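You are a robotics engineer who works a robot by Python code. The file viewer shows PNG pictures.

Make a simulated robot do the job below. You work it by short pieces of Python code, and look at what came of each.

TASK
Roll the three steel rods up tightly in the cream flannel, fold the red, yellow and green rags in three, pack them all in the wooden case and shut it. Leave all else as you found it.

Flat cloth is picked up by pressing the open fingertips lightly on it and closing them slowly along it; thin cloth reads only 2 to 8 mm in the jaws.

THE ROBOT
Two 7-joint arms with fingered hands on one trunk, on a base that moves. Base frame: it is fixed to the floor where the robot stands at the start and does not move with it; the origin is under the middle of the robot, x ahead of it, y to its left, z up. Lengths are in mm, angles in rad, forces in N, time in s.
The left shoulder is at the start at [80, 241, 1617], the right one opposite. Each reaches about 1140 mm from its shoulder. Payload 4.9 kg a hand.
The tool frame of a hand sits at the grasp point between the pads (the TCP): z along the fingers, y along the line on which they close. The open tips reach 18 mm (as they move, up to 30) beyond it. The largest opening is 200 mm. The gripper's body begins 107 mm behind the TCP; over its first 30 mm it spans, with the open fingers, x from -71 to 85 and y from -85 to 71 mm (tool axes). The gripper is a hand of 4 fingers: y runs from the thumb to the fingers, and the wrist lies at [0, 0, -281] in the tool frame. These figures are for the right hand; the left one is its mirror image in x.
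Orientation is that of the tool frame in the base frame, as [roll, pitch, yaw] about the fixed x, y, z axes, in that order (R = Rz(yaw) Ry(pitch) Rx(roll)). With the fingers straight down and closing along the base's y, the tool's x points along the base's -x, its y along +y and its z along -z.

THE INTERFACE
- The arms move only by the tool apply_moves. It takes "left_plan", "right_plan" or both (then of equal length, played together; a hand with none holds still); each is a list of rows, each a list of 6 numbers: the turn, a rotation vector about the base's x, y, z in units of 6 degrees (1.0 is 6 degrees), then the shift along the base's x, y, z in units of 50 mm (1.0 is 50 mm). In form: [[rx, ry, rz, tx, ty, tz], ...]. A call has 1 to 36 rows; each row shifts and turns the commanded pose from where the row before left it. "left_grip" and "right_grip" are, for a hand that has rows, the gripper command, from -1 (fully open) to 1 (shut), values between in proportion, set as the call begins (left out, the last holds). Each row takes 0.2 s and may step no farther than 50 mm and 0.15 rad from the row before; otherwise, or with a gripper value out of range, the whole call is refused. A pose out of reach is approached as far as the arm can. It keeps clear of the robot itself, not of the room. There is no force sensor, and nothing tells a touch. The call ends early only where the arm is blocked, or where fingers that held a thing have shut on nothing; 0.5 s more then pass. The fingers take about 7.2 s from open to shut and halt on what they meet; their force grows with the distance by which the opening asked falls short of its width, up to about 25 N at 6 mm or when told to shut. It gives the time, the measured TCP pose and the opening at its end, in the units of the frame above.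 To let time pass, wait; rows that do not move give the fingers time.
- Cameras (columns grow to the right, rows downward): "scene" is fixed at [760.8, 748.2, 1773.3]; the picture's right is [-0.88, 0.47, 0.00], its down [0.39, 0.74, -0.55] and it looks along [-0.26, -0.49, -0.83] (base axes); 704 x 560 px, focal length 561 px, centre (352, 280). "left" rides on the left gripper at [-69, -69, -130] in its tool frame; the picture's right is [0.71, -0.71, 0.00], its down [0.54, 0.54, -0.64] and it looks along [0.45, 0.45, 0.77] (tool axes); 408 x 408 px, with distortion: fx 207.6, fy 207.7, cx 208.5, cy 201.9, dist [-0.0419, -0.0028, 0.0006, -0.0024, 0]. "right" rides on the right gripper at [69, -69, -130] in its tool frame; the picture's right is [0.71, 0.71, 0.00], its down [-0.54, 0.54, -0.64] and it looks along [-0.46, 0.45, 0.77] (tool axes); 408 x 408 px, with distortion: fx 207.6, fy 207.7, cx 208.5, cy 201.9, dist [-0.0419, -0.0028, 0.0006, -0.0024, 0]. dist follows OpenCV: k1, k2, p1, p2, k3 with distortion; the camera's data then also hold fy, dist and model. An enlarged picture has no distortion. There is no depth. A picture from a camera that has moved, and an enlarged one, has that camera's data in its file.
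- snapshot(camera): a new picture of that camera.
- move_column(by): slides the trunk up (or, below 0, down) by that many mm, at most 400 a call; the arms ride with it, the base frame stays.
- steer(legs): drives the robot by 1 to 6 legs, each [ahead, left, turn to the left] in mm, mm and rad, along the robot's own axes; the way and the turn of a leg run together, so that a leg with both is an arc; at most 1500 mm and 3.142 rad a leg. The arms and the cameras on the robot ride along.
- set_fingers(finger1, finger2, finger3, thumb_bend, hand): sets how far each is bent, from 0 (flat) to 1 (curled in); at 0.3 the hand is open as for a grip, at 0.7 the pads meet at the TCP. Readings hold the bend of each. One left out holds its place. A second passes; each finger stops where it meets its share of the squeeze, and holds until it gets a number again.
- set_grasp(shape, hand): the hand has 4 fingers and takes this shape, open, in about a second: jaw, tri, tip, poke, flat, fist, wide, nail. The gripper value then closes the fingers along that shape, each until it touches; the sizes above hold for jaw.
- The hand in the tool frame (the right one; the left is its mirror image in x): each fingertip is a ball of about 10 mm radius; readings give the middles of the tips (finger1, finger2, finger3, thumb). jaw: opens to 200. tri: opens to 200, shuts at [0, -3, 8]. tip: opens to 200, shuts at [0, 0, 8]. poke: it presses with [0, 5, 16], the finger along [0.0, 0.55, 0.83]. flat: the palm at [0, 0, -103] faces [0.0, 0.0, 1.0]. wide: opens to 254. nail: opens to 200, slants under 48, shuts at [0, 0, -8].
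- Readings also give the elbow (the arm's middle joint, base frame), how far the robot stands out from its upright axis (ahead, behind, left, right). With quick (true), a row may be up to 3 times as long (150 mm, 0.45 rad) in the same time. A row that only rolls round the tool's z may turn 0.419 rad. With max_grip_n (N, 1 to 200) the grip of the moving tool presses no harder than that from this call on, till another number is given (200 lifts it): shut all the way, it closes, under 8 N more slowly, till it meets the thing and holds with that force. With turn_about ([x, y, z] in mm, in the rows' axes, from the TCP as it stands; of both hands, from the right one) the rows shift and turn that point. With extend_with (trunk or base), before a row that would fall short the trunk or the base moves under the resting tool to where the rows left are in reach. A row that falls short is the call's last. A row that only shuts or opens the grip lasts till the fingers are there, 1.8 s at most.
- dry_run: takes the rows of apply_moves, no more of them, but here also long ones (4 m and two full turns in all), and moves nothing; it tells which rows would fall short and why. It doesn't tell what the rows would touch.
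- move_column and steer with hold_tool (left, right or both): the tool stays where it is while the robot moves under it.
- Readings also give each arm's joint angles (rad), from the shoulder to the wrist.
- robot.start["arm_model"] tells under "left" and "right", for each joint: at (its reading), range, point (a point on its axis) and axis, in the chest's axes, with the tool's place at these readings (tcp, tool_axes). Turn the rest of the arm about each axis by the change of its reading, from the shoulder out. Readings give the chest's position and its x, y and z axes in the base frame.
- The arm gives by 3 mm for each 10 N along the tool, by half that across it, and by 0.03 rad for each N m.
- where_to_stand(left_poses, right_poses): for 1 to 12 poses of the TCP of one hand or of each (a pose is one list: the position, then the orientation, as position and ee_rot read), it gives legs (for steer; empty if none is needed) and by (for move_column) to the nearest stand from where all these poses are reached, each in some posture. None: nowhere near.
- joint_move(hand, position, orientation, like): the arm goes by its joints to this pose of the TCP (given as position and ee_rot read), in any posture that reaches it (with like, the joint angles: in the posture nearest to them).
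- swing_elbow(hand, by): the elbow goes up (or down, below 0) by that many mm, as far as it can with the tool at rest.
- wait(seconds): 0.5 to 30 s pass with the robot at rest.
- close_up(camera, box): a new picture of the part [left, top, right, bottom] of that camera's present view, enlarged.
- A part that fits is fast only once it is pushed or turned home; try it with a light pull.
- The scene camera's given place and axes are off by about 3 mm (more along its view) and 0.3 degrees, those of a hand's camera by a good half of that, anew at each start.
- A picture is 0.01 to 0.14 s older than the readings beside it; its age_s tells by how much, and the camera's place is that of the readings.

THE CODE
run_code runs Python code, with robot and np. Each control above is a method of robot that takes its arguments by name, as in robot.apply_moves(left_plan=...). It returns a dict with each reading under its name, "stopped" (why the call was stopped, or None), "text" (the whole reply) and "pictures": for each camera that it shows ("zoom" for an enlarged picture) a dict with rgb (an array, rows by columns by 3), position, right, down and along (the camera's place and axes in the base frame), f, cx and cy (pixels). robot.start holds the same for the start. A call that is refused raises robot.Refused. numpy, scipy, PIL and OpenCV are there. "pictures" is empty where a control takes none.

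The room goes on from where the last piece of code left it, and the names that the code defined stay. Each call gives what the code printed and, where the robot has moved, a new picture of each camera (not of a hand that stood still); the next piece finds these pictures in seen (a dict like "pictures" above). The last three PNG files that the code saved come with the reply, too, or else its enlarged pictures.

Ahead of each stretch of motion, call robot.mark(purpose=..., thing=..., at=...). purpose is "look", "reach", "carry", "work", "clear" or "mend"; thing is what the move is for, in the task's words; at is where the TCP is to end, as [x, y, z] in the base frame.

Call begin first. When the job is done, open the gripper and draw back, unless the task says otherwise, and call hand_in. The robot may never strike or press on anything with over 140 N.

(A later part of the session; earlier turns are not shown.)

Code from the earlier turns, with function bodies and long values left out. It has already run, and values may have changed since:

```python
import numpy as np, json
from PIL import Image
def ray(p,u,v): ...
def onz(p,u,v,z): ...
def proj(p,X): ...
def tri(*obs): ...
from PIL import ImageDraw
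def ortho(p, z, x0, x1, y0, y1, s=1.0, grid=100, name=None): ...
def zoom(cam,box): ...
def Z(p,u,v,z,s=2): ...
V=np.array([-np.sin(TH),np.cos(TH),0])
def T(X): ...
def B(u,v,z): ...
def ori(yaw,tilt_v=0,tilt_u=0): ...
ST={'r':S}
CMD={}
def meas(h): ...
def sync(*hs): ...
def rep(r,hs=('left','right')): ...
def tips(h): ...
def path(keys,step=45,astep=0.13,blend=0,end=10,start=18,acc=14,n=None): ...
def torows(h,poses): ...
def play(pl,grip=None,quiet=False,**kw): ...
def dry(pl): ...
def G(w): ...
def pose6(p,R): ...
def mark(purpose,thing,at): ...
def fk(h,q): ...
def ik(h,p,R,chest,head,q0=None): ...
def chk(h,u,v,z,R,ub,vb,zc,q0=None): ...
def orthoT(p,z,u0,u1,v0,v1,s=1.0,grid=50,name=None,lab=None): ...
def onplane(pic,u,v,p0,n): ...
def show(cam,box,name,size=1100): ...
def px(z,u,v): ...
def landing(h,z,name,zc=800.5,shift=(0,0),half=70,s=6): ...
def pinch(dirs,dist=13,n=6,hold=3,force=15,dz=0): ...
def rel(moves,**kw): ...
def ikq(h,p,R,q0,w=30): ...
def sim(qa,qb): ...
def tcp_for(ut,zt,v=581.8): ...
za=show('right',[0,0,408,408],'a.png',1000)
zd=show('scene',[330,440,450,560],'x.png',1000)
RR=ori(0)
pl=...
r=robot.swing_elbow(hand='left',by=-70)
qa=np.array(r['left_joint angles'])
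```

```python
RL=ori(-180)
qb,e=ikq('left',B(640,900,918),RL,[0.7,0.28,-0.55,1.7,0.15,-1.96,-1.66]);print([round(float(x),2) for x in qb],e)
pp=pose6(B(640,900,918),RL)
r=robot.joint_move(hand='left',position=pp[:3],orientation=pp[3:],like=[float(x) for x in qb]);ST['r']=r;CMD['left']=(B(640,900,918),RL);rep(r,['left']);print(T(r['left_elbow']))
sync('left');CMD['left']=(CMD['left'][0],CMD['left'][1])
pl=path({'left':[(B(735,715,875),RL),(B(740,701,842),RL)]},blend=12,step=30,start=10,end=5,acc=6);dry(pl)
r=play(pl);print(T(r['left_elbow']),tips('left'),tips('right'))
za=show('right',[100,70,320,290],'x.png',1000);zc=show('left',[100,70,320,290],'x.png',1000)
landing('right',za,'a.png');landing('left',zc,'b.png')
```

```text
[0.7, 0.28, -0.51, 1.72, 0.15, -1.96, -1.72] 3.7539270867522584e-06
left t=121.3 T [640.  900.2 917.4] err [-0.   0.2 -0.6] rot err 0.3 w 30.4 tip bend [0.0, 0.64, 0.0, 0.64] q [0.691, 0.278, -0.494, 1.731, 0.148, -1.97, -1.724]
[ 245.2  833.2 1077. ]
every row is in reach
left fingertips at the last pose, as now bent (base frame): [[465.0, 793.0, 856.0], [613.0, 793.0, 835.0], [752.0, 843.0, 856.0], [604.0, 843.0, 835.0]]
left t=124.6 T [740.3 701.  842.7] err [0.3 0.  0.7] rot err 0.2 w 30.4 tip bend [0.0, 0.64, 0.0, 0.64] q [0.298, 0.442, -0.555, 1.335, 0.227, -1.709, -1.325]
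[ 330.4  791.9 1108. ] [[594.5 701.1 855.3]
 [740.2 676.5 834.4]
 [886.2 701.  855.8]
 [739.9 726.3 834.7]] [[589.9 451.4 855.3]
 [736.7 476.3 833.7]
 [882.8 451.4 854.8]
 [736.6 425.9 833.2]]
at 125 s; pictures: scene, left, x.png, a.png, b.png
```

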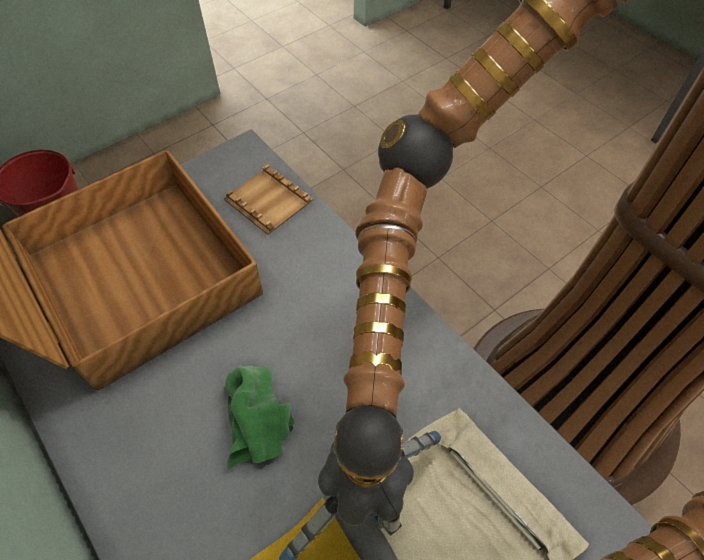

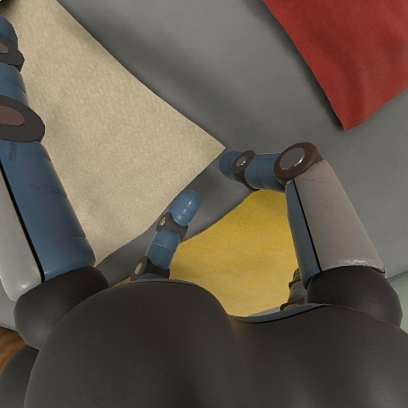

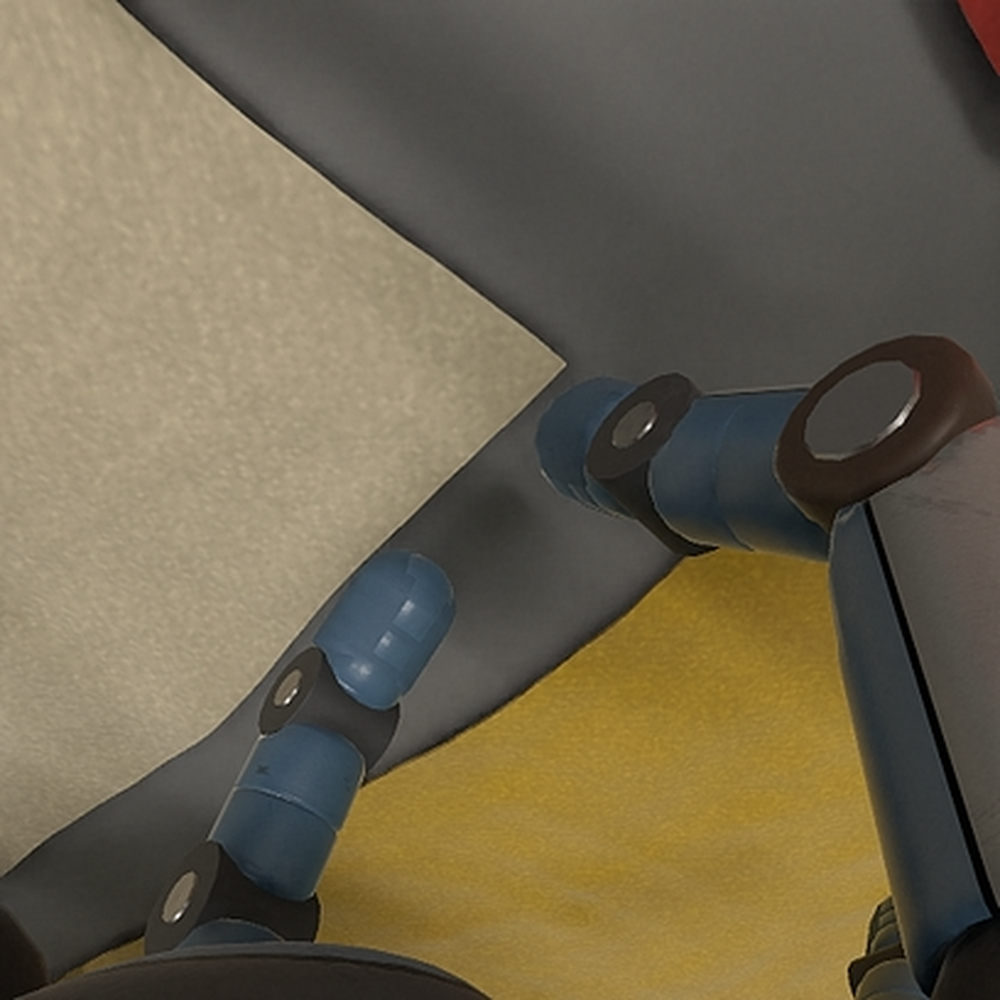

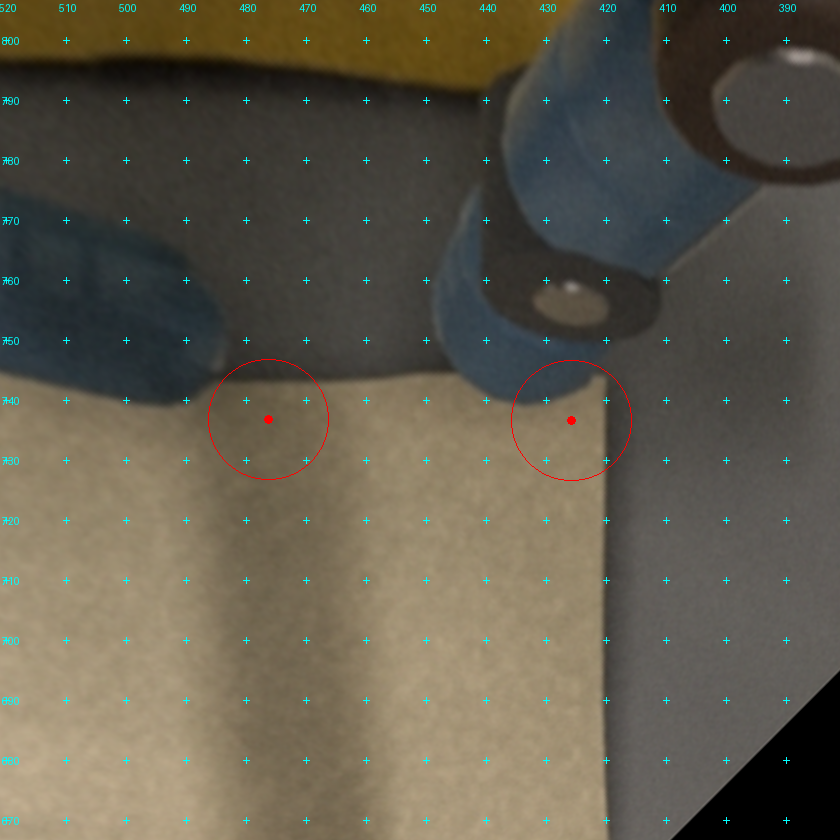

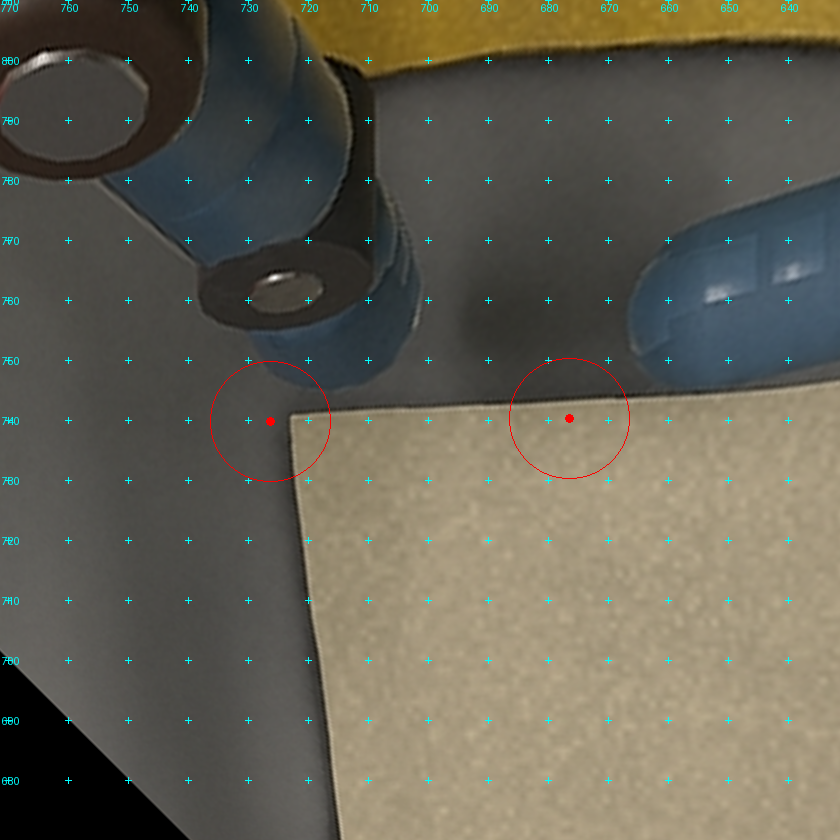

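```python
def fincheck(h,z,name):
    p,R=meas(h);W=np.array([p+R.apply(t) for t in ST['r'][h+'_fingertips']])
    im=Image.fromarray(z['rgb']);k=z['k'];im=im.resize((int(im.size[0]*k),int(im.size[1]*k)),Image.LANCZOS);dr=ImageDraw.Draw(im)
    for w in W:
        c=proj(z,w)[0]*k;rr=z['f']*k*10/((w-z['position'])@z['along']);dr.ellipse([c[0]-rr,c[1]-rr,c[0]+rr,c[1]+rr],outline=(255,0,0))
    im.save(name)
fincheck('left',zc,'c.png')
def adj(h,target,R=None):
    """command that brings the measured TCP to target (table frame), by the present offset"""
    off=meas(h)[0]-CMD[h][0];return (B(*target)-off,CMD[h][1] if R is None else R)
ZP=817.4
pl=path({'right':[adj('right',(737.3,452.3,825)),adj('right',(737.3,452.3,ZP))],'left':[adj('left',(736.8,694,826)),adj('left',(736.8,694,ZP))]},step=9,start=6,end=2,acc=2.5)
r=play(pl);print(tips('right')[[1,3]],tips('left')[[1,3]])
mark('work','cream flannel',B(737,463,819))
r=pinch({'right':V,'left':-V},dist=11,n=5,hold=3)
za=show('right',[100,70,320,290],'a.png',1000);zc=show('left',[100,70,320,290],'b.png',1000)
```

```text
right t=126.1 T [737.3 452.1 820. ] err [-0.9 -1.1  2. ] rot err 0.1 w 28.9 tip bend [0.0, 0.64, 0.0, 0.64] q [0.375, 0.799, -1.389, 1.185, 0.792, -1.424, -0.777]
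left t=126.1 T [737.1 693.7 819.5] err [ 0.6 -0.3  2.8] rot err 0.3 w 30.8 tip bend [0.0, 0.64, 0.0, 0.64] q [0.283, 0.435, -0.559, 1.288, 0.222, -1.655, -1.316]
[[737.3 476.2 811.9]
 [737.2 427.5 812.4]] [[738.  670.6 811.6]
 [737.3 717.8 811.6]]
right t=128.2 T [737.1 464.2 820.5] err [-1.1  0.1  2.5] rot err 0.2 w 0.0 tip bend [0.11, 0.7, 0.07, 0.7] q [0.347, 0.803, -1.379, 1.171, 0.796, -1.421, -0.768]
left t=128.2 T [737.6 681.6 820.6] err [ 1.  -1.4  3.9] rot err 0.2 w 0.0 tip bend [0.11, 0.7, 0.11, 0.7] q [0.262, 0.443, -0.56, 1.279, 0.227, -1.656, -1.299]
right [[137.3, -0.3, -5.7], [0.0, 9.1, 9.4], [-138.1, 0.0, -5.8], [0.1, -8.3, 9.4]] [[737.1 473.4 811.1]
 [737.  456.  811.1]]
left [[-138.3, 0.6, -7.4], [-0.1, 10.0, 8.8], [136.9, -0.2, -6.7], [0.6, -7.8, 9.3]] [[737.4 671.6 811.8]
 [738.2 689.4 811.3]]
at 128 s; pictures: scene, right, left, c.png, a.png, b.png
```

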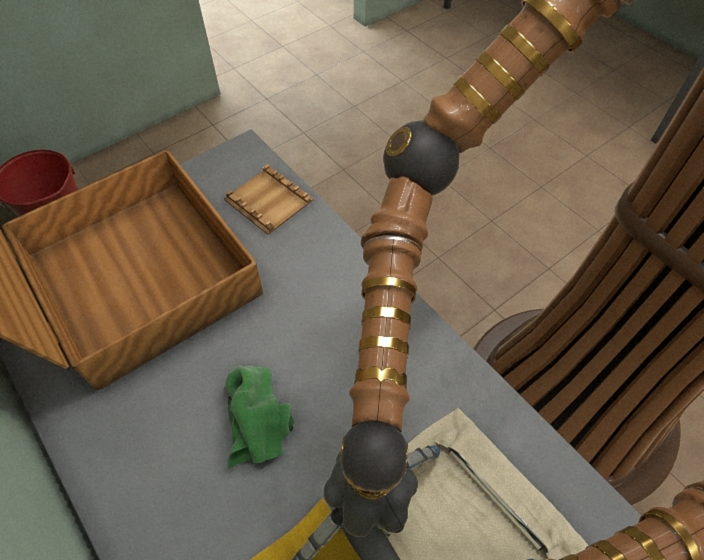

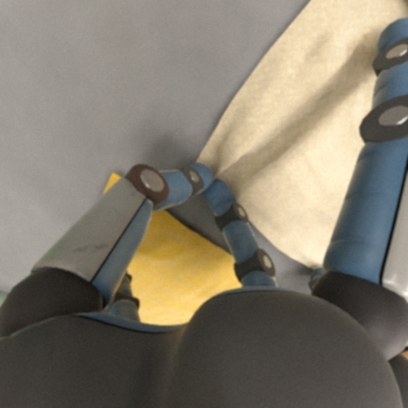

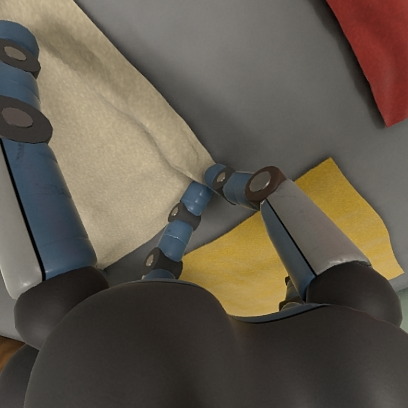

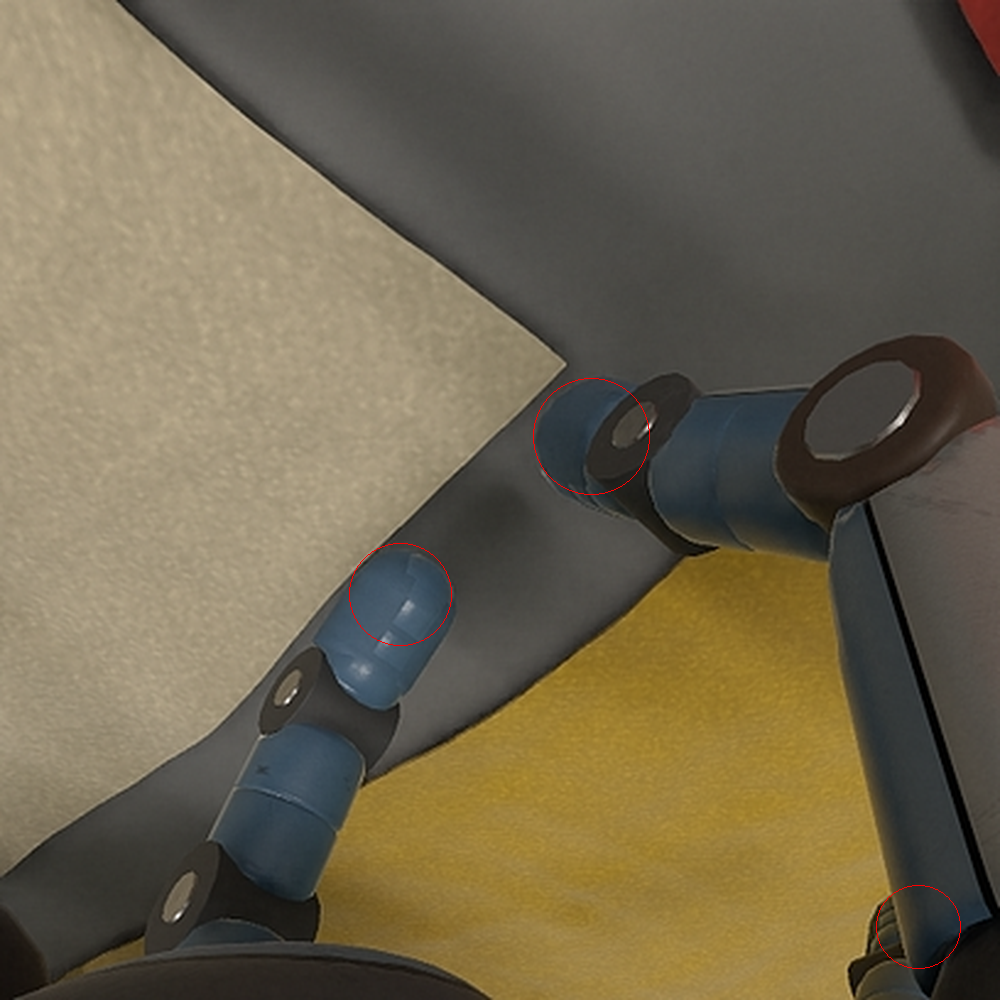

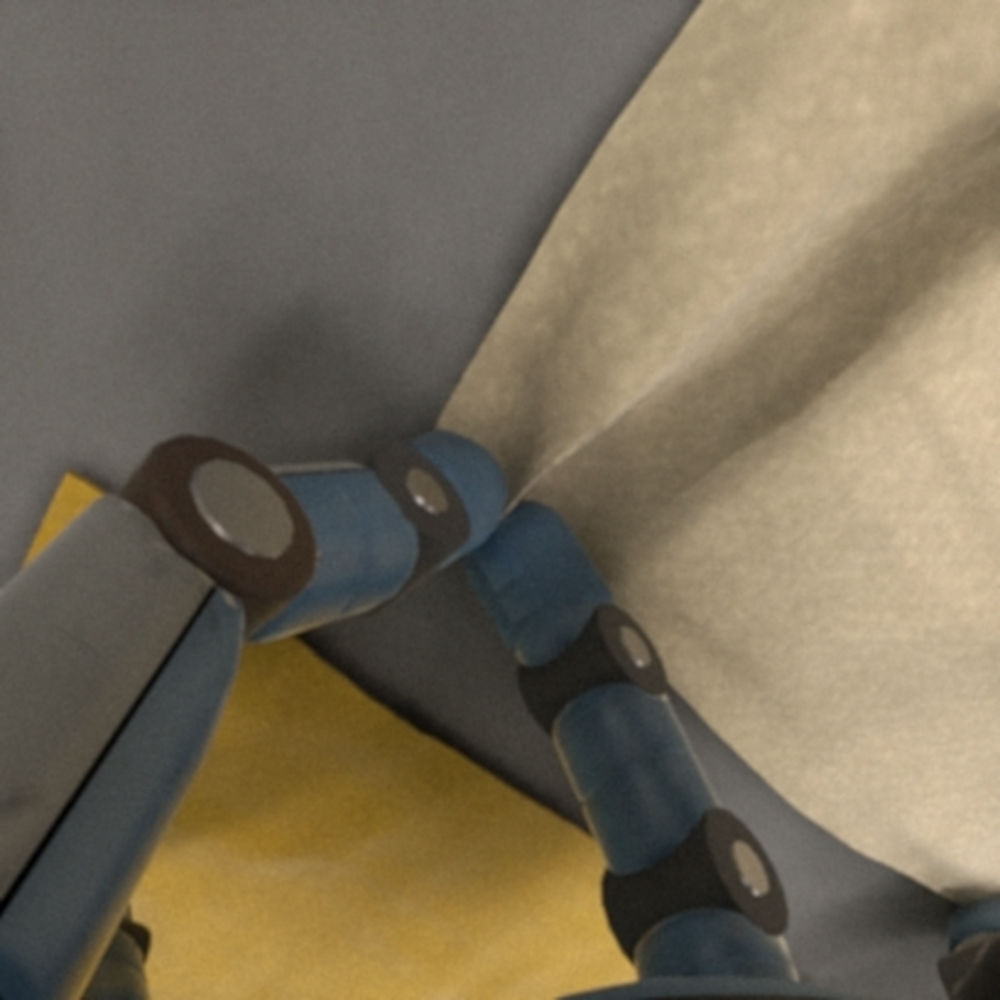

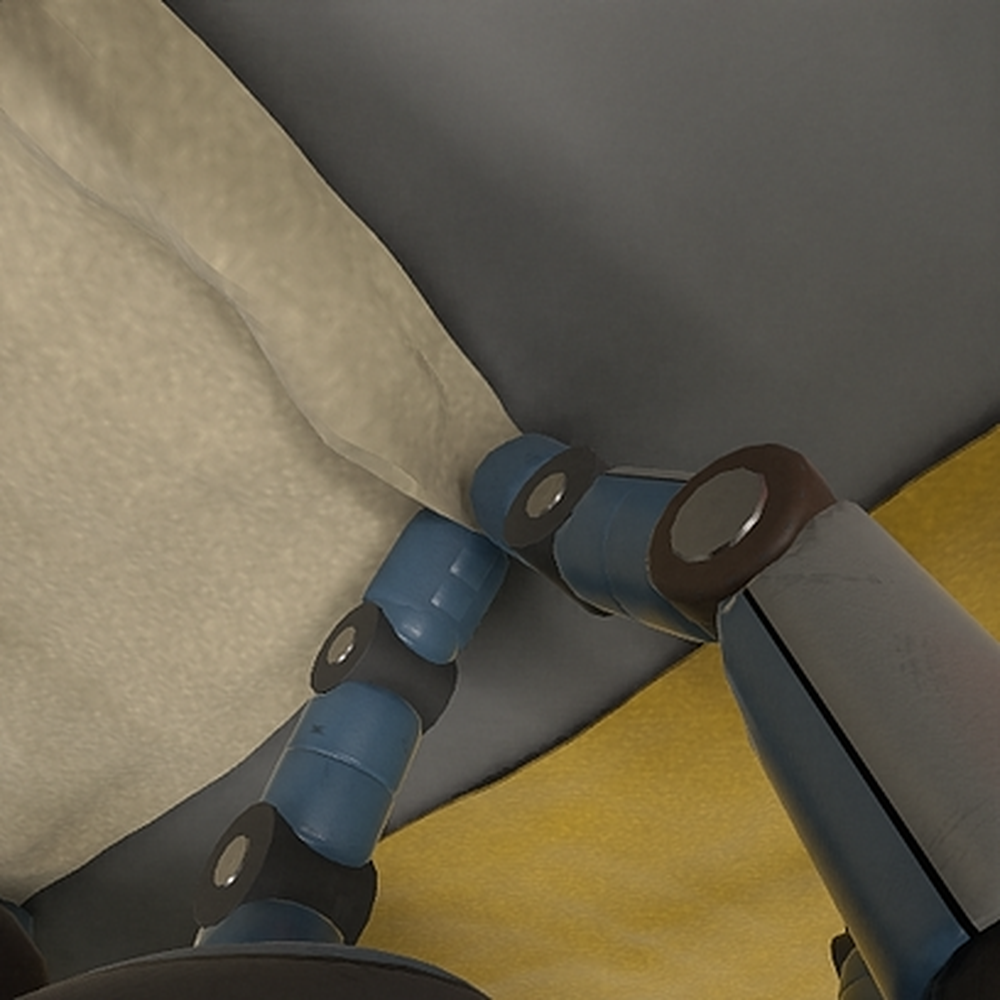

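```python
def both(pts,vr,vl,Rr=None,Rl=None,**kw):
    return path({'right':[adj('right',(u,vr,z),Rr) for u,z in pts],'left':[adj('left',(u,vl,z),Rl) for u,z in pts]},**kw)
mark('work','cream flannel',B(440,464,826))
# take offsets as they were in free air
OFF={'right':B(-1,0,-0.4),'left':B(0.4,0,0.6)}
def tg(h,t,R=None): return (B(*t)-OFF[h],CMD[h][1] if R is None else R)
def both(pts,vr,vl,Rr=None,Rl=None,**kw):
    return path({'right':[tg('right',(u,vr,z),Rr) for u,z in pts],'left':[tg('left',(u,vl,z),Rl) for u,z in pts]},**kw)
r=play(both([(735,835),(715,880),(670,930),(620,955)],465,683,step=16,start=4,end=10,acc=3,blend=10))
za=show('right',[0,0,408,408],'a.png',1000);zc=show('left',[0,0,408,408],'b.png',1000)
```

```text
right t=132.4 T [619.9 465.6 955.9] err [-1.1  0.6  0.5] rot err 0.2 w 0.0 tip bend [0.26, 0.7, 0.16, 0.7] q [0.602, 0.75, -1.468, 1.798, 0.77, -1.803, -0.522]
left t=132.4 T [619.9 682.9 955.6] err [ 0.3 -0.1  1.2] rot err 0.2 w 0.0 tip bend [0.26, 0.7, 0.26, 0.7] q [0.826, 0.422, -1.199, 1.894, 0.429, -2.014, -1.033]
at 133 s; pictures: scene, right, left, a.png, b.png
```

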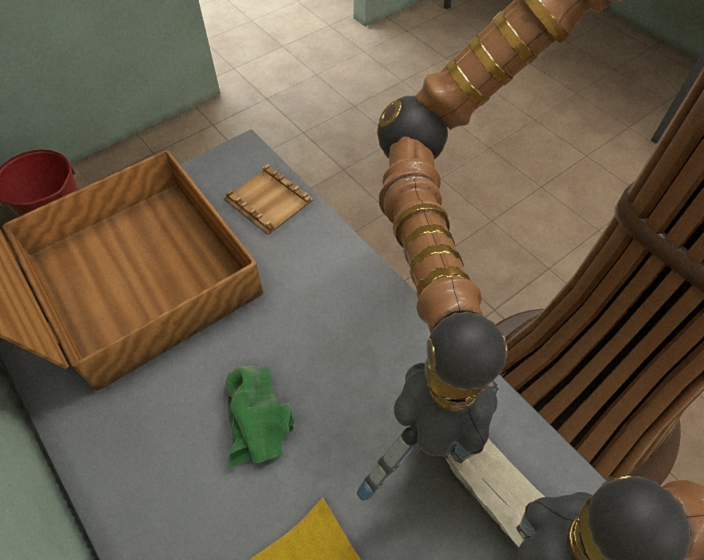

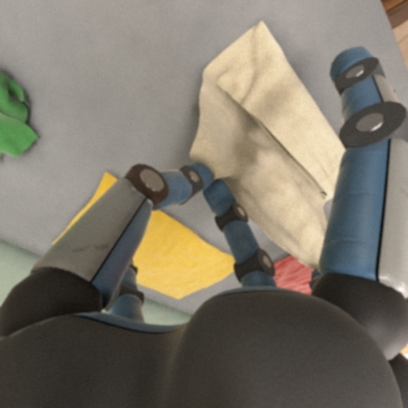

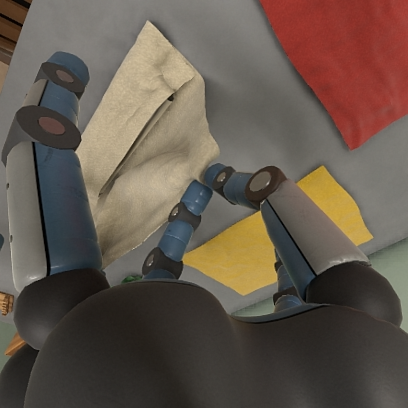

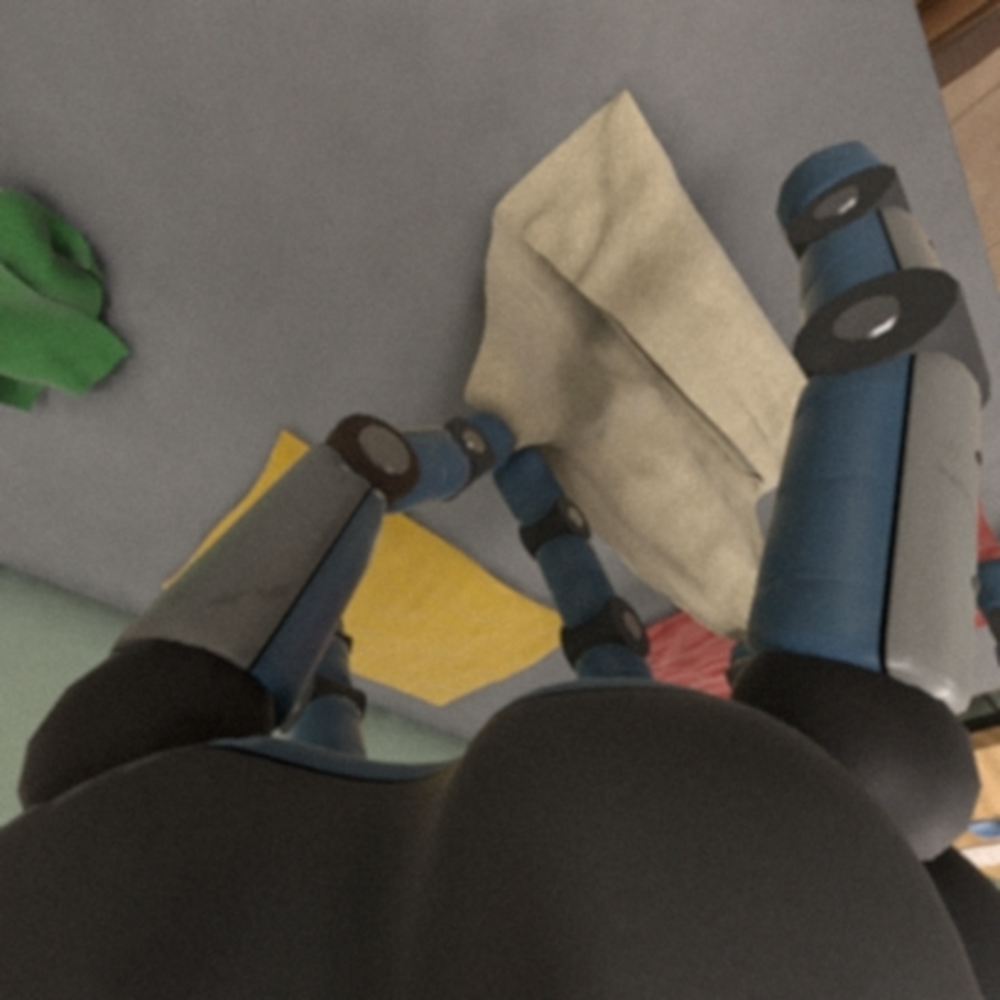

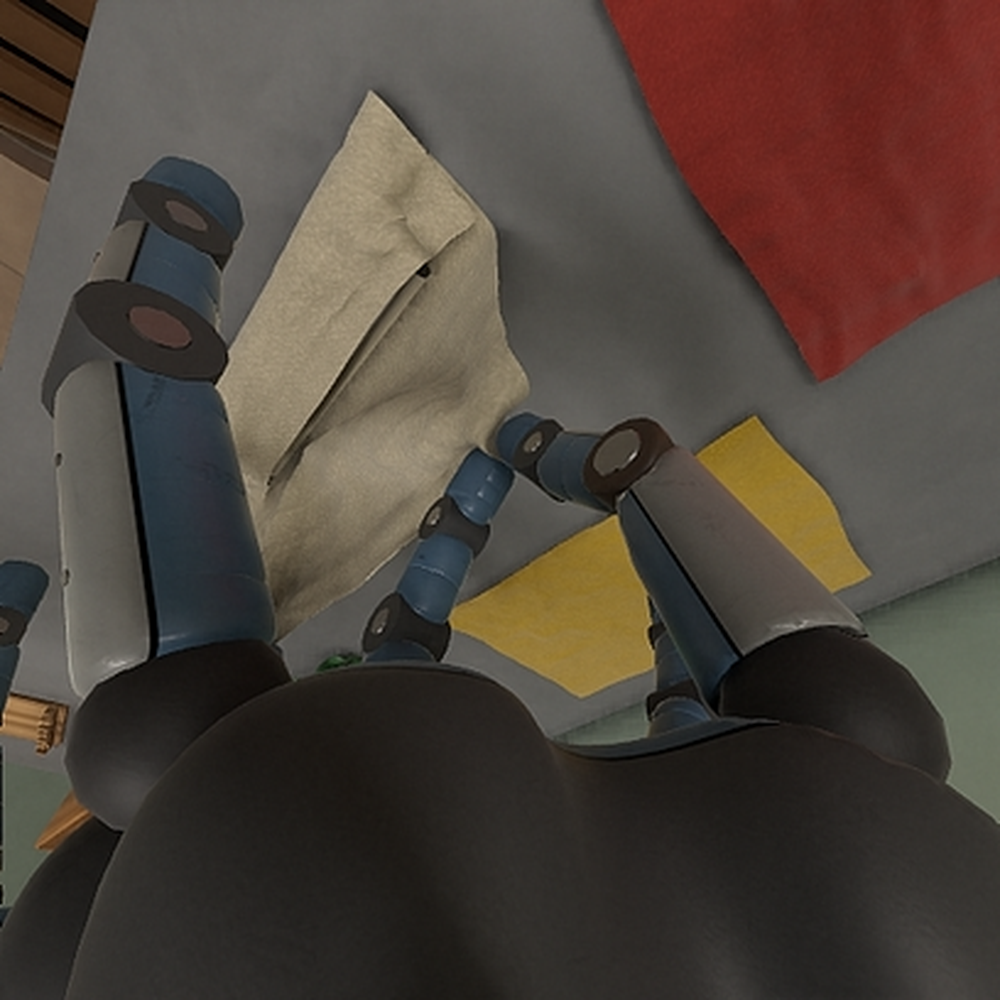

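```python
P_yel=dict(right=za,left=zc)
r=play(both([(570,958),(505,930),(455,885),(424,848)],465,683,step=16,start=8,end=4,acc=3,blend=12))
za=show('right',[0,0,408,408],'a.png',1000);zc=show('left',[0,0,408,408],'b.png',1000)
zb=show('scene',[400,370,640,560],'c.png',1408)
```

```text
right t=137.3 T [423.8 465.1 848.2] err [-1.2  0.1 -0.2] rot err 0.2 w 0.0 tip bend [0.26, 0.7, 0.16, 0.7] q [0.935, 0.702, -2.105, 2.044, 0.588, -1.625, -0.241]
left t=137.3 T [423.6 683.2 848.4] err [-0.   0.2  1. ] rot err 0.2 w 0.0 tip bend [0.26, 0.7, 0.26, 0.7] q [1.45, 0.719, -2.265, 2.145, 0.525, -1.628, -0.581]
at 137 s; pictures: scene, right, left, a.png, b.png, c.png
```

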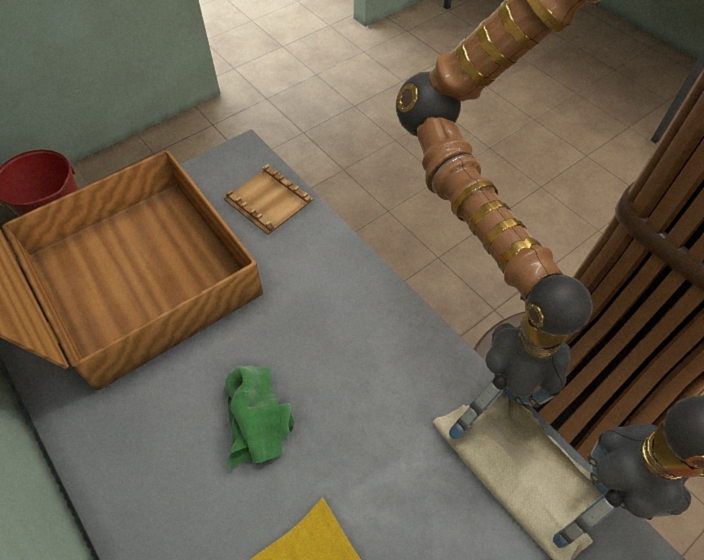

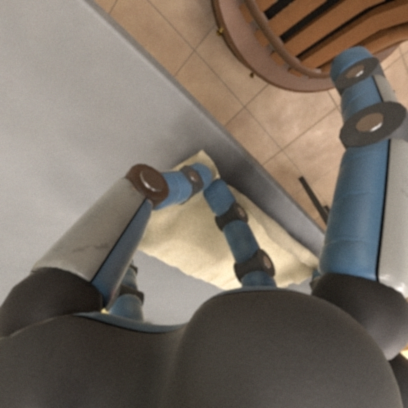

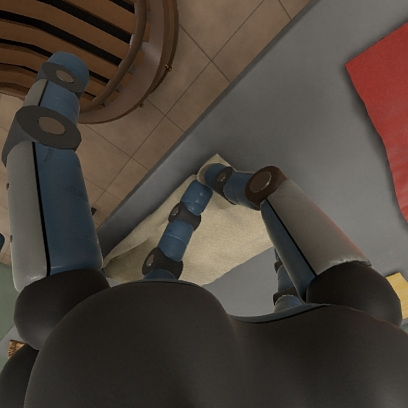

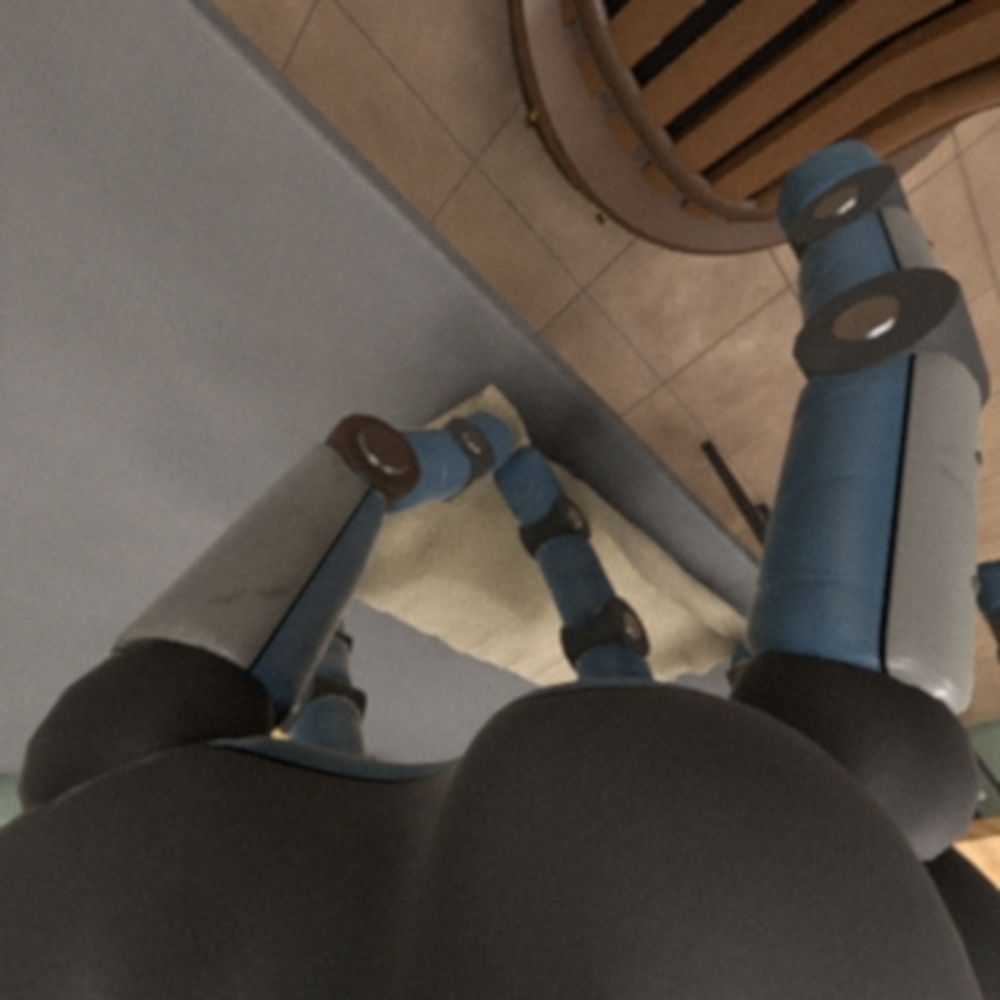

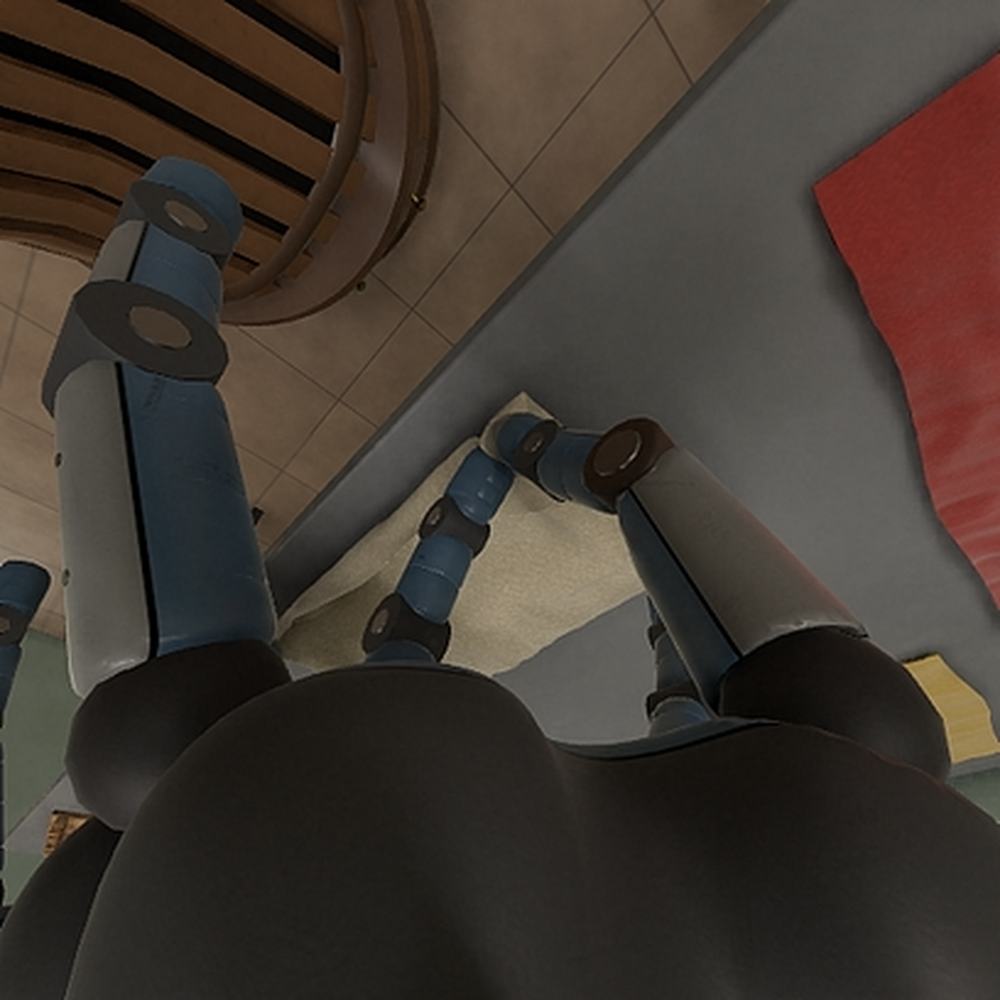

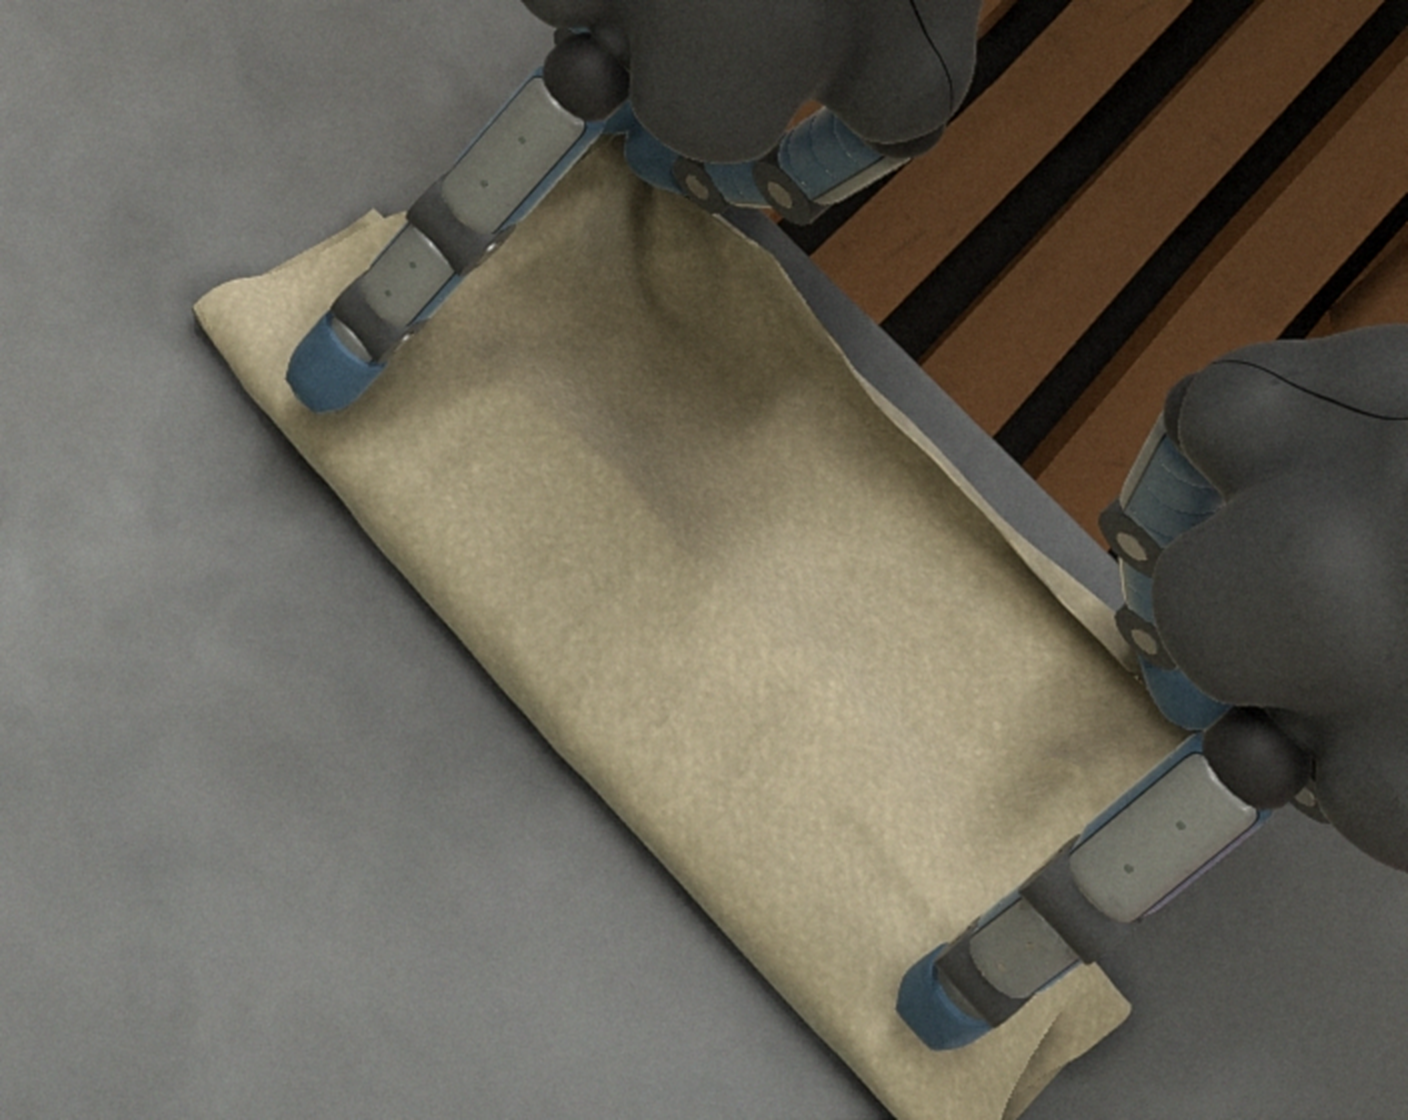

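```python
orthoT(zb,812,380,620,400,760,3.8,grid=10,name='a.png')
```

```text
at 137 s; pictures: a.png
```

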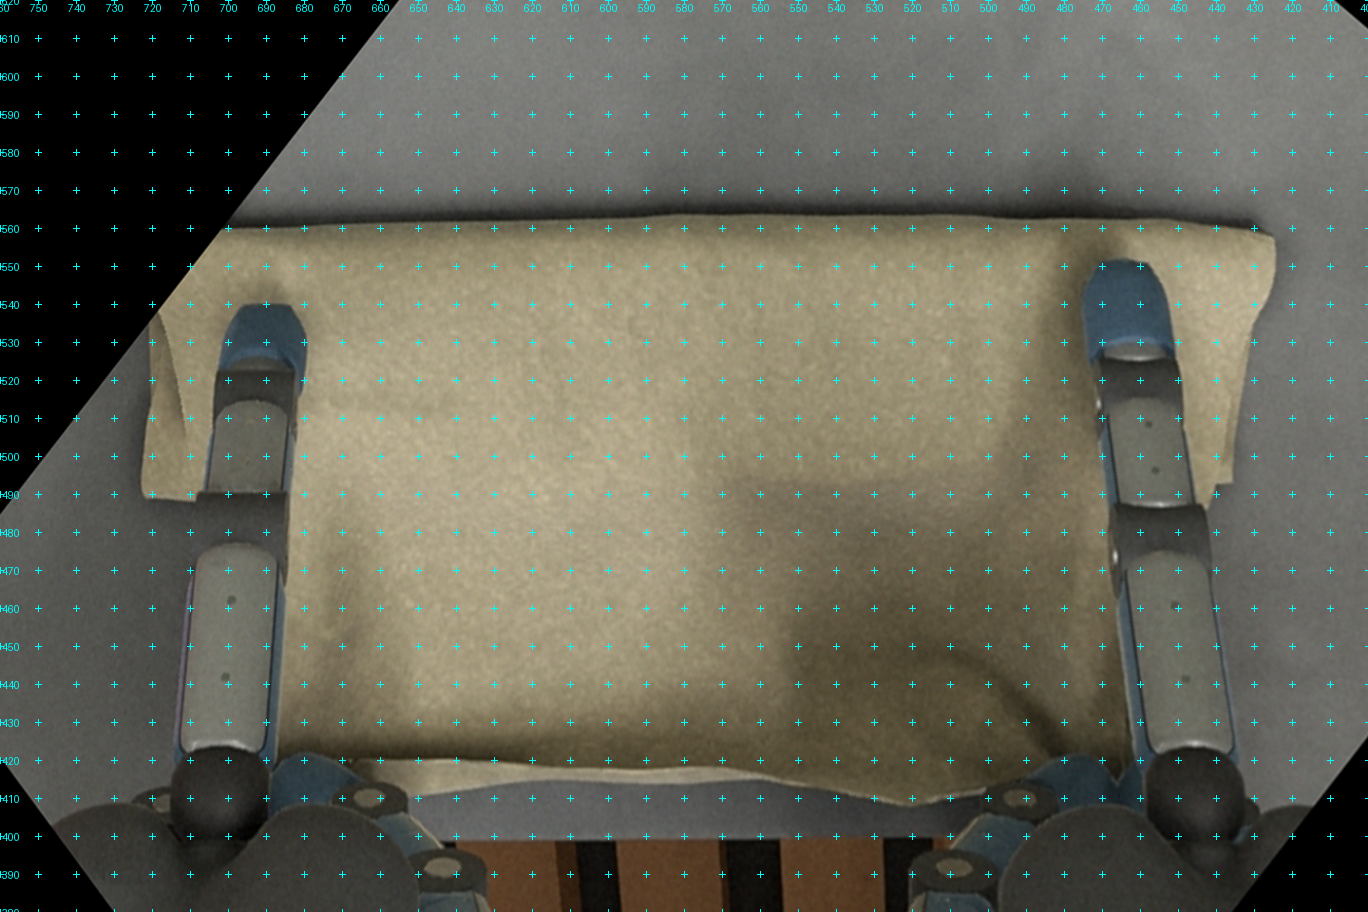

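```python
mark('clear','cream flannel',B(424,465,880))
pl=rel({'right':[(0,-3,-3),(-2,-6,-2)],'left':[(0,3,-3),(-2,6,-2)]},n=5,step=2,start=2,end=2)
r=play(pl,grip={'right':G(140),'left':G(34)},quiet=True)
mark('reach','cream flannel',B(498,581,840))
Rs=ori(0.8)
pl=path({'right':[tg('right',(424,455,880)),tg('right',(480,540,885),Rs),tg('right',(497,581,862),Rs)],'left':[tg('left',(424,700,880)),tg('left',(470,810,900)),tg('left',(500,850,900))]},blend=12,step=16,start=6,end=6,acc=4)
r=play(pl)
za=show('right',[0,0,408,408],'a.png',1000);zc=show('left',[0,0,408,408],'b.png',1000)
zb=show('scene',[400,370,640,560],'x.png',1408);orthoT(zb,812,380,620,400,760,3.8,grid=10,name='c.png')
```

```text
right t=143.2 T [497.2 581.9 861.7] err [-0.8  0.9 -0.7] rot err 0.4 w 139.9 tip bend [0.0, 0.42, 0.0, 0.42] q [0.459, 0.644, -1.681, 1.775, 0.635, -1.665, -0.26]
left t=143.2 T [500.  850.2 900.2] err [0.4 0.2 0.8] rot err 0.2 w 33.4 tip bend [0.0, 0.63, 0.0, 0.63] q [1.534, 0.915, -2.011, 2.082, 0.792, -1.574, -0.873]
at 143 s; pictures: scene, right, left, b.png, x.png, c.png
```

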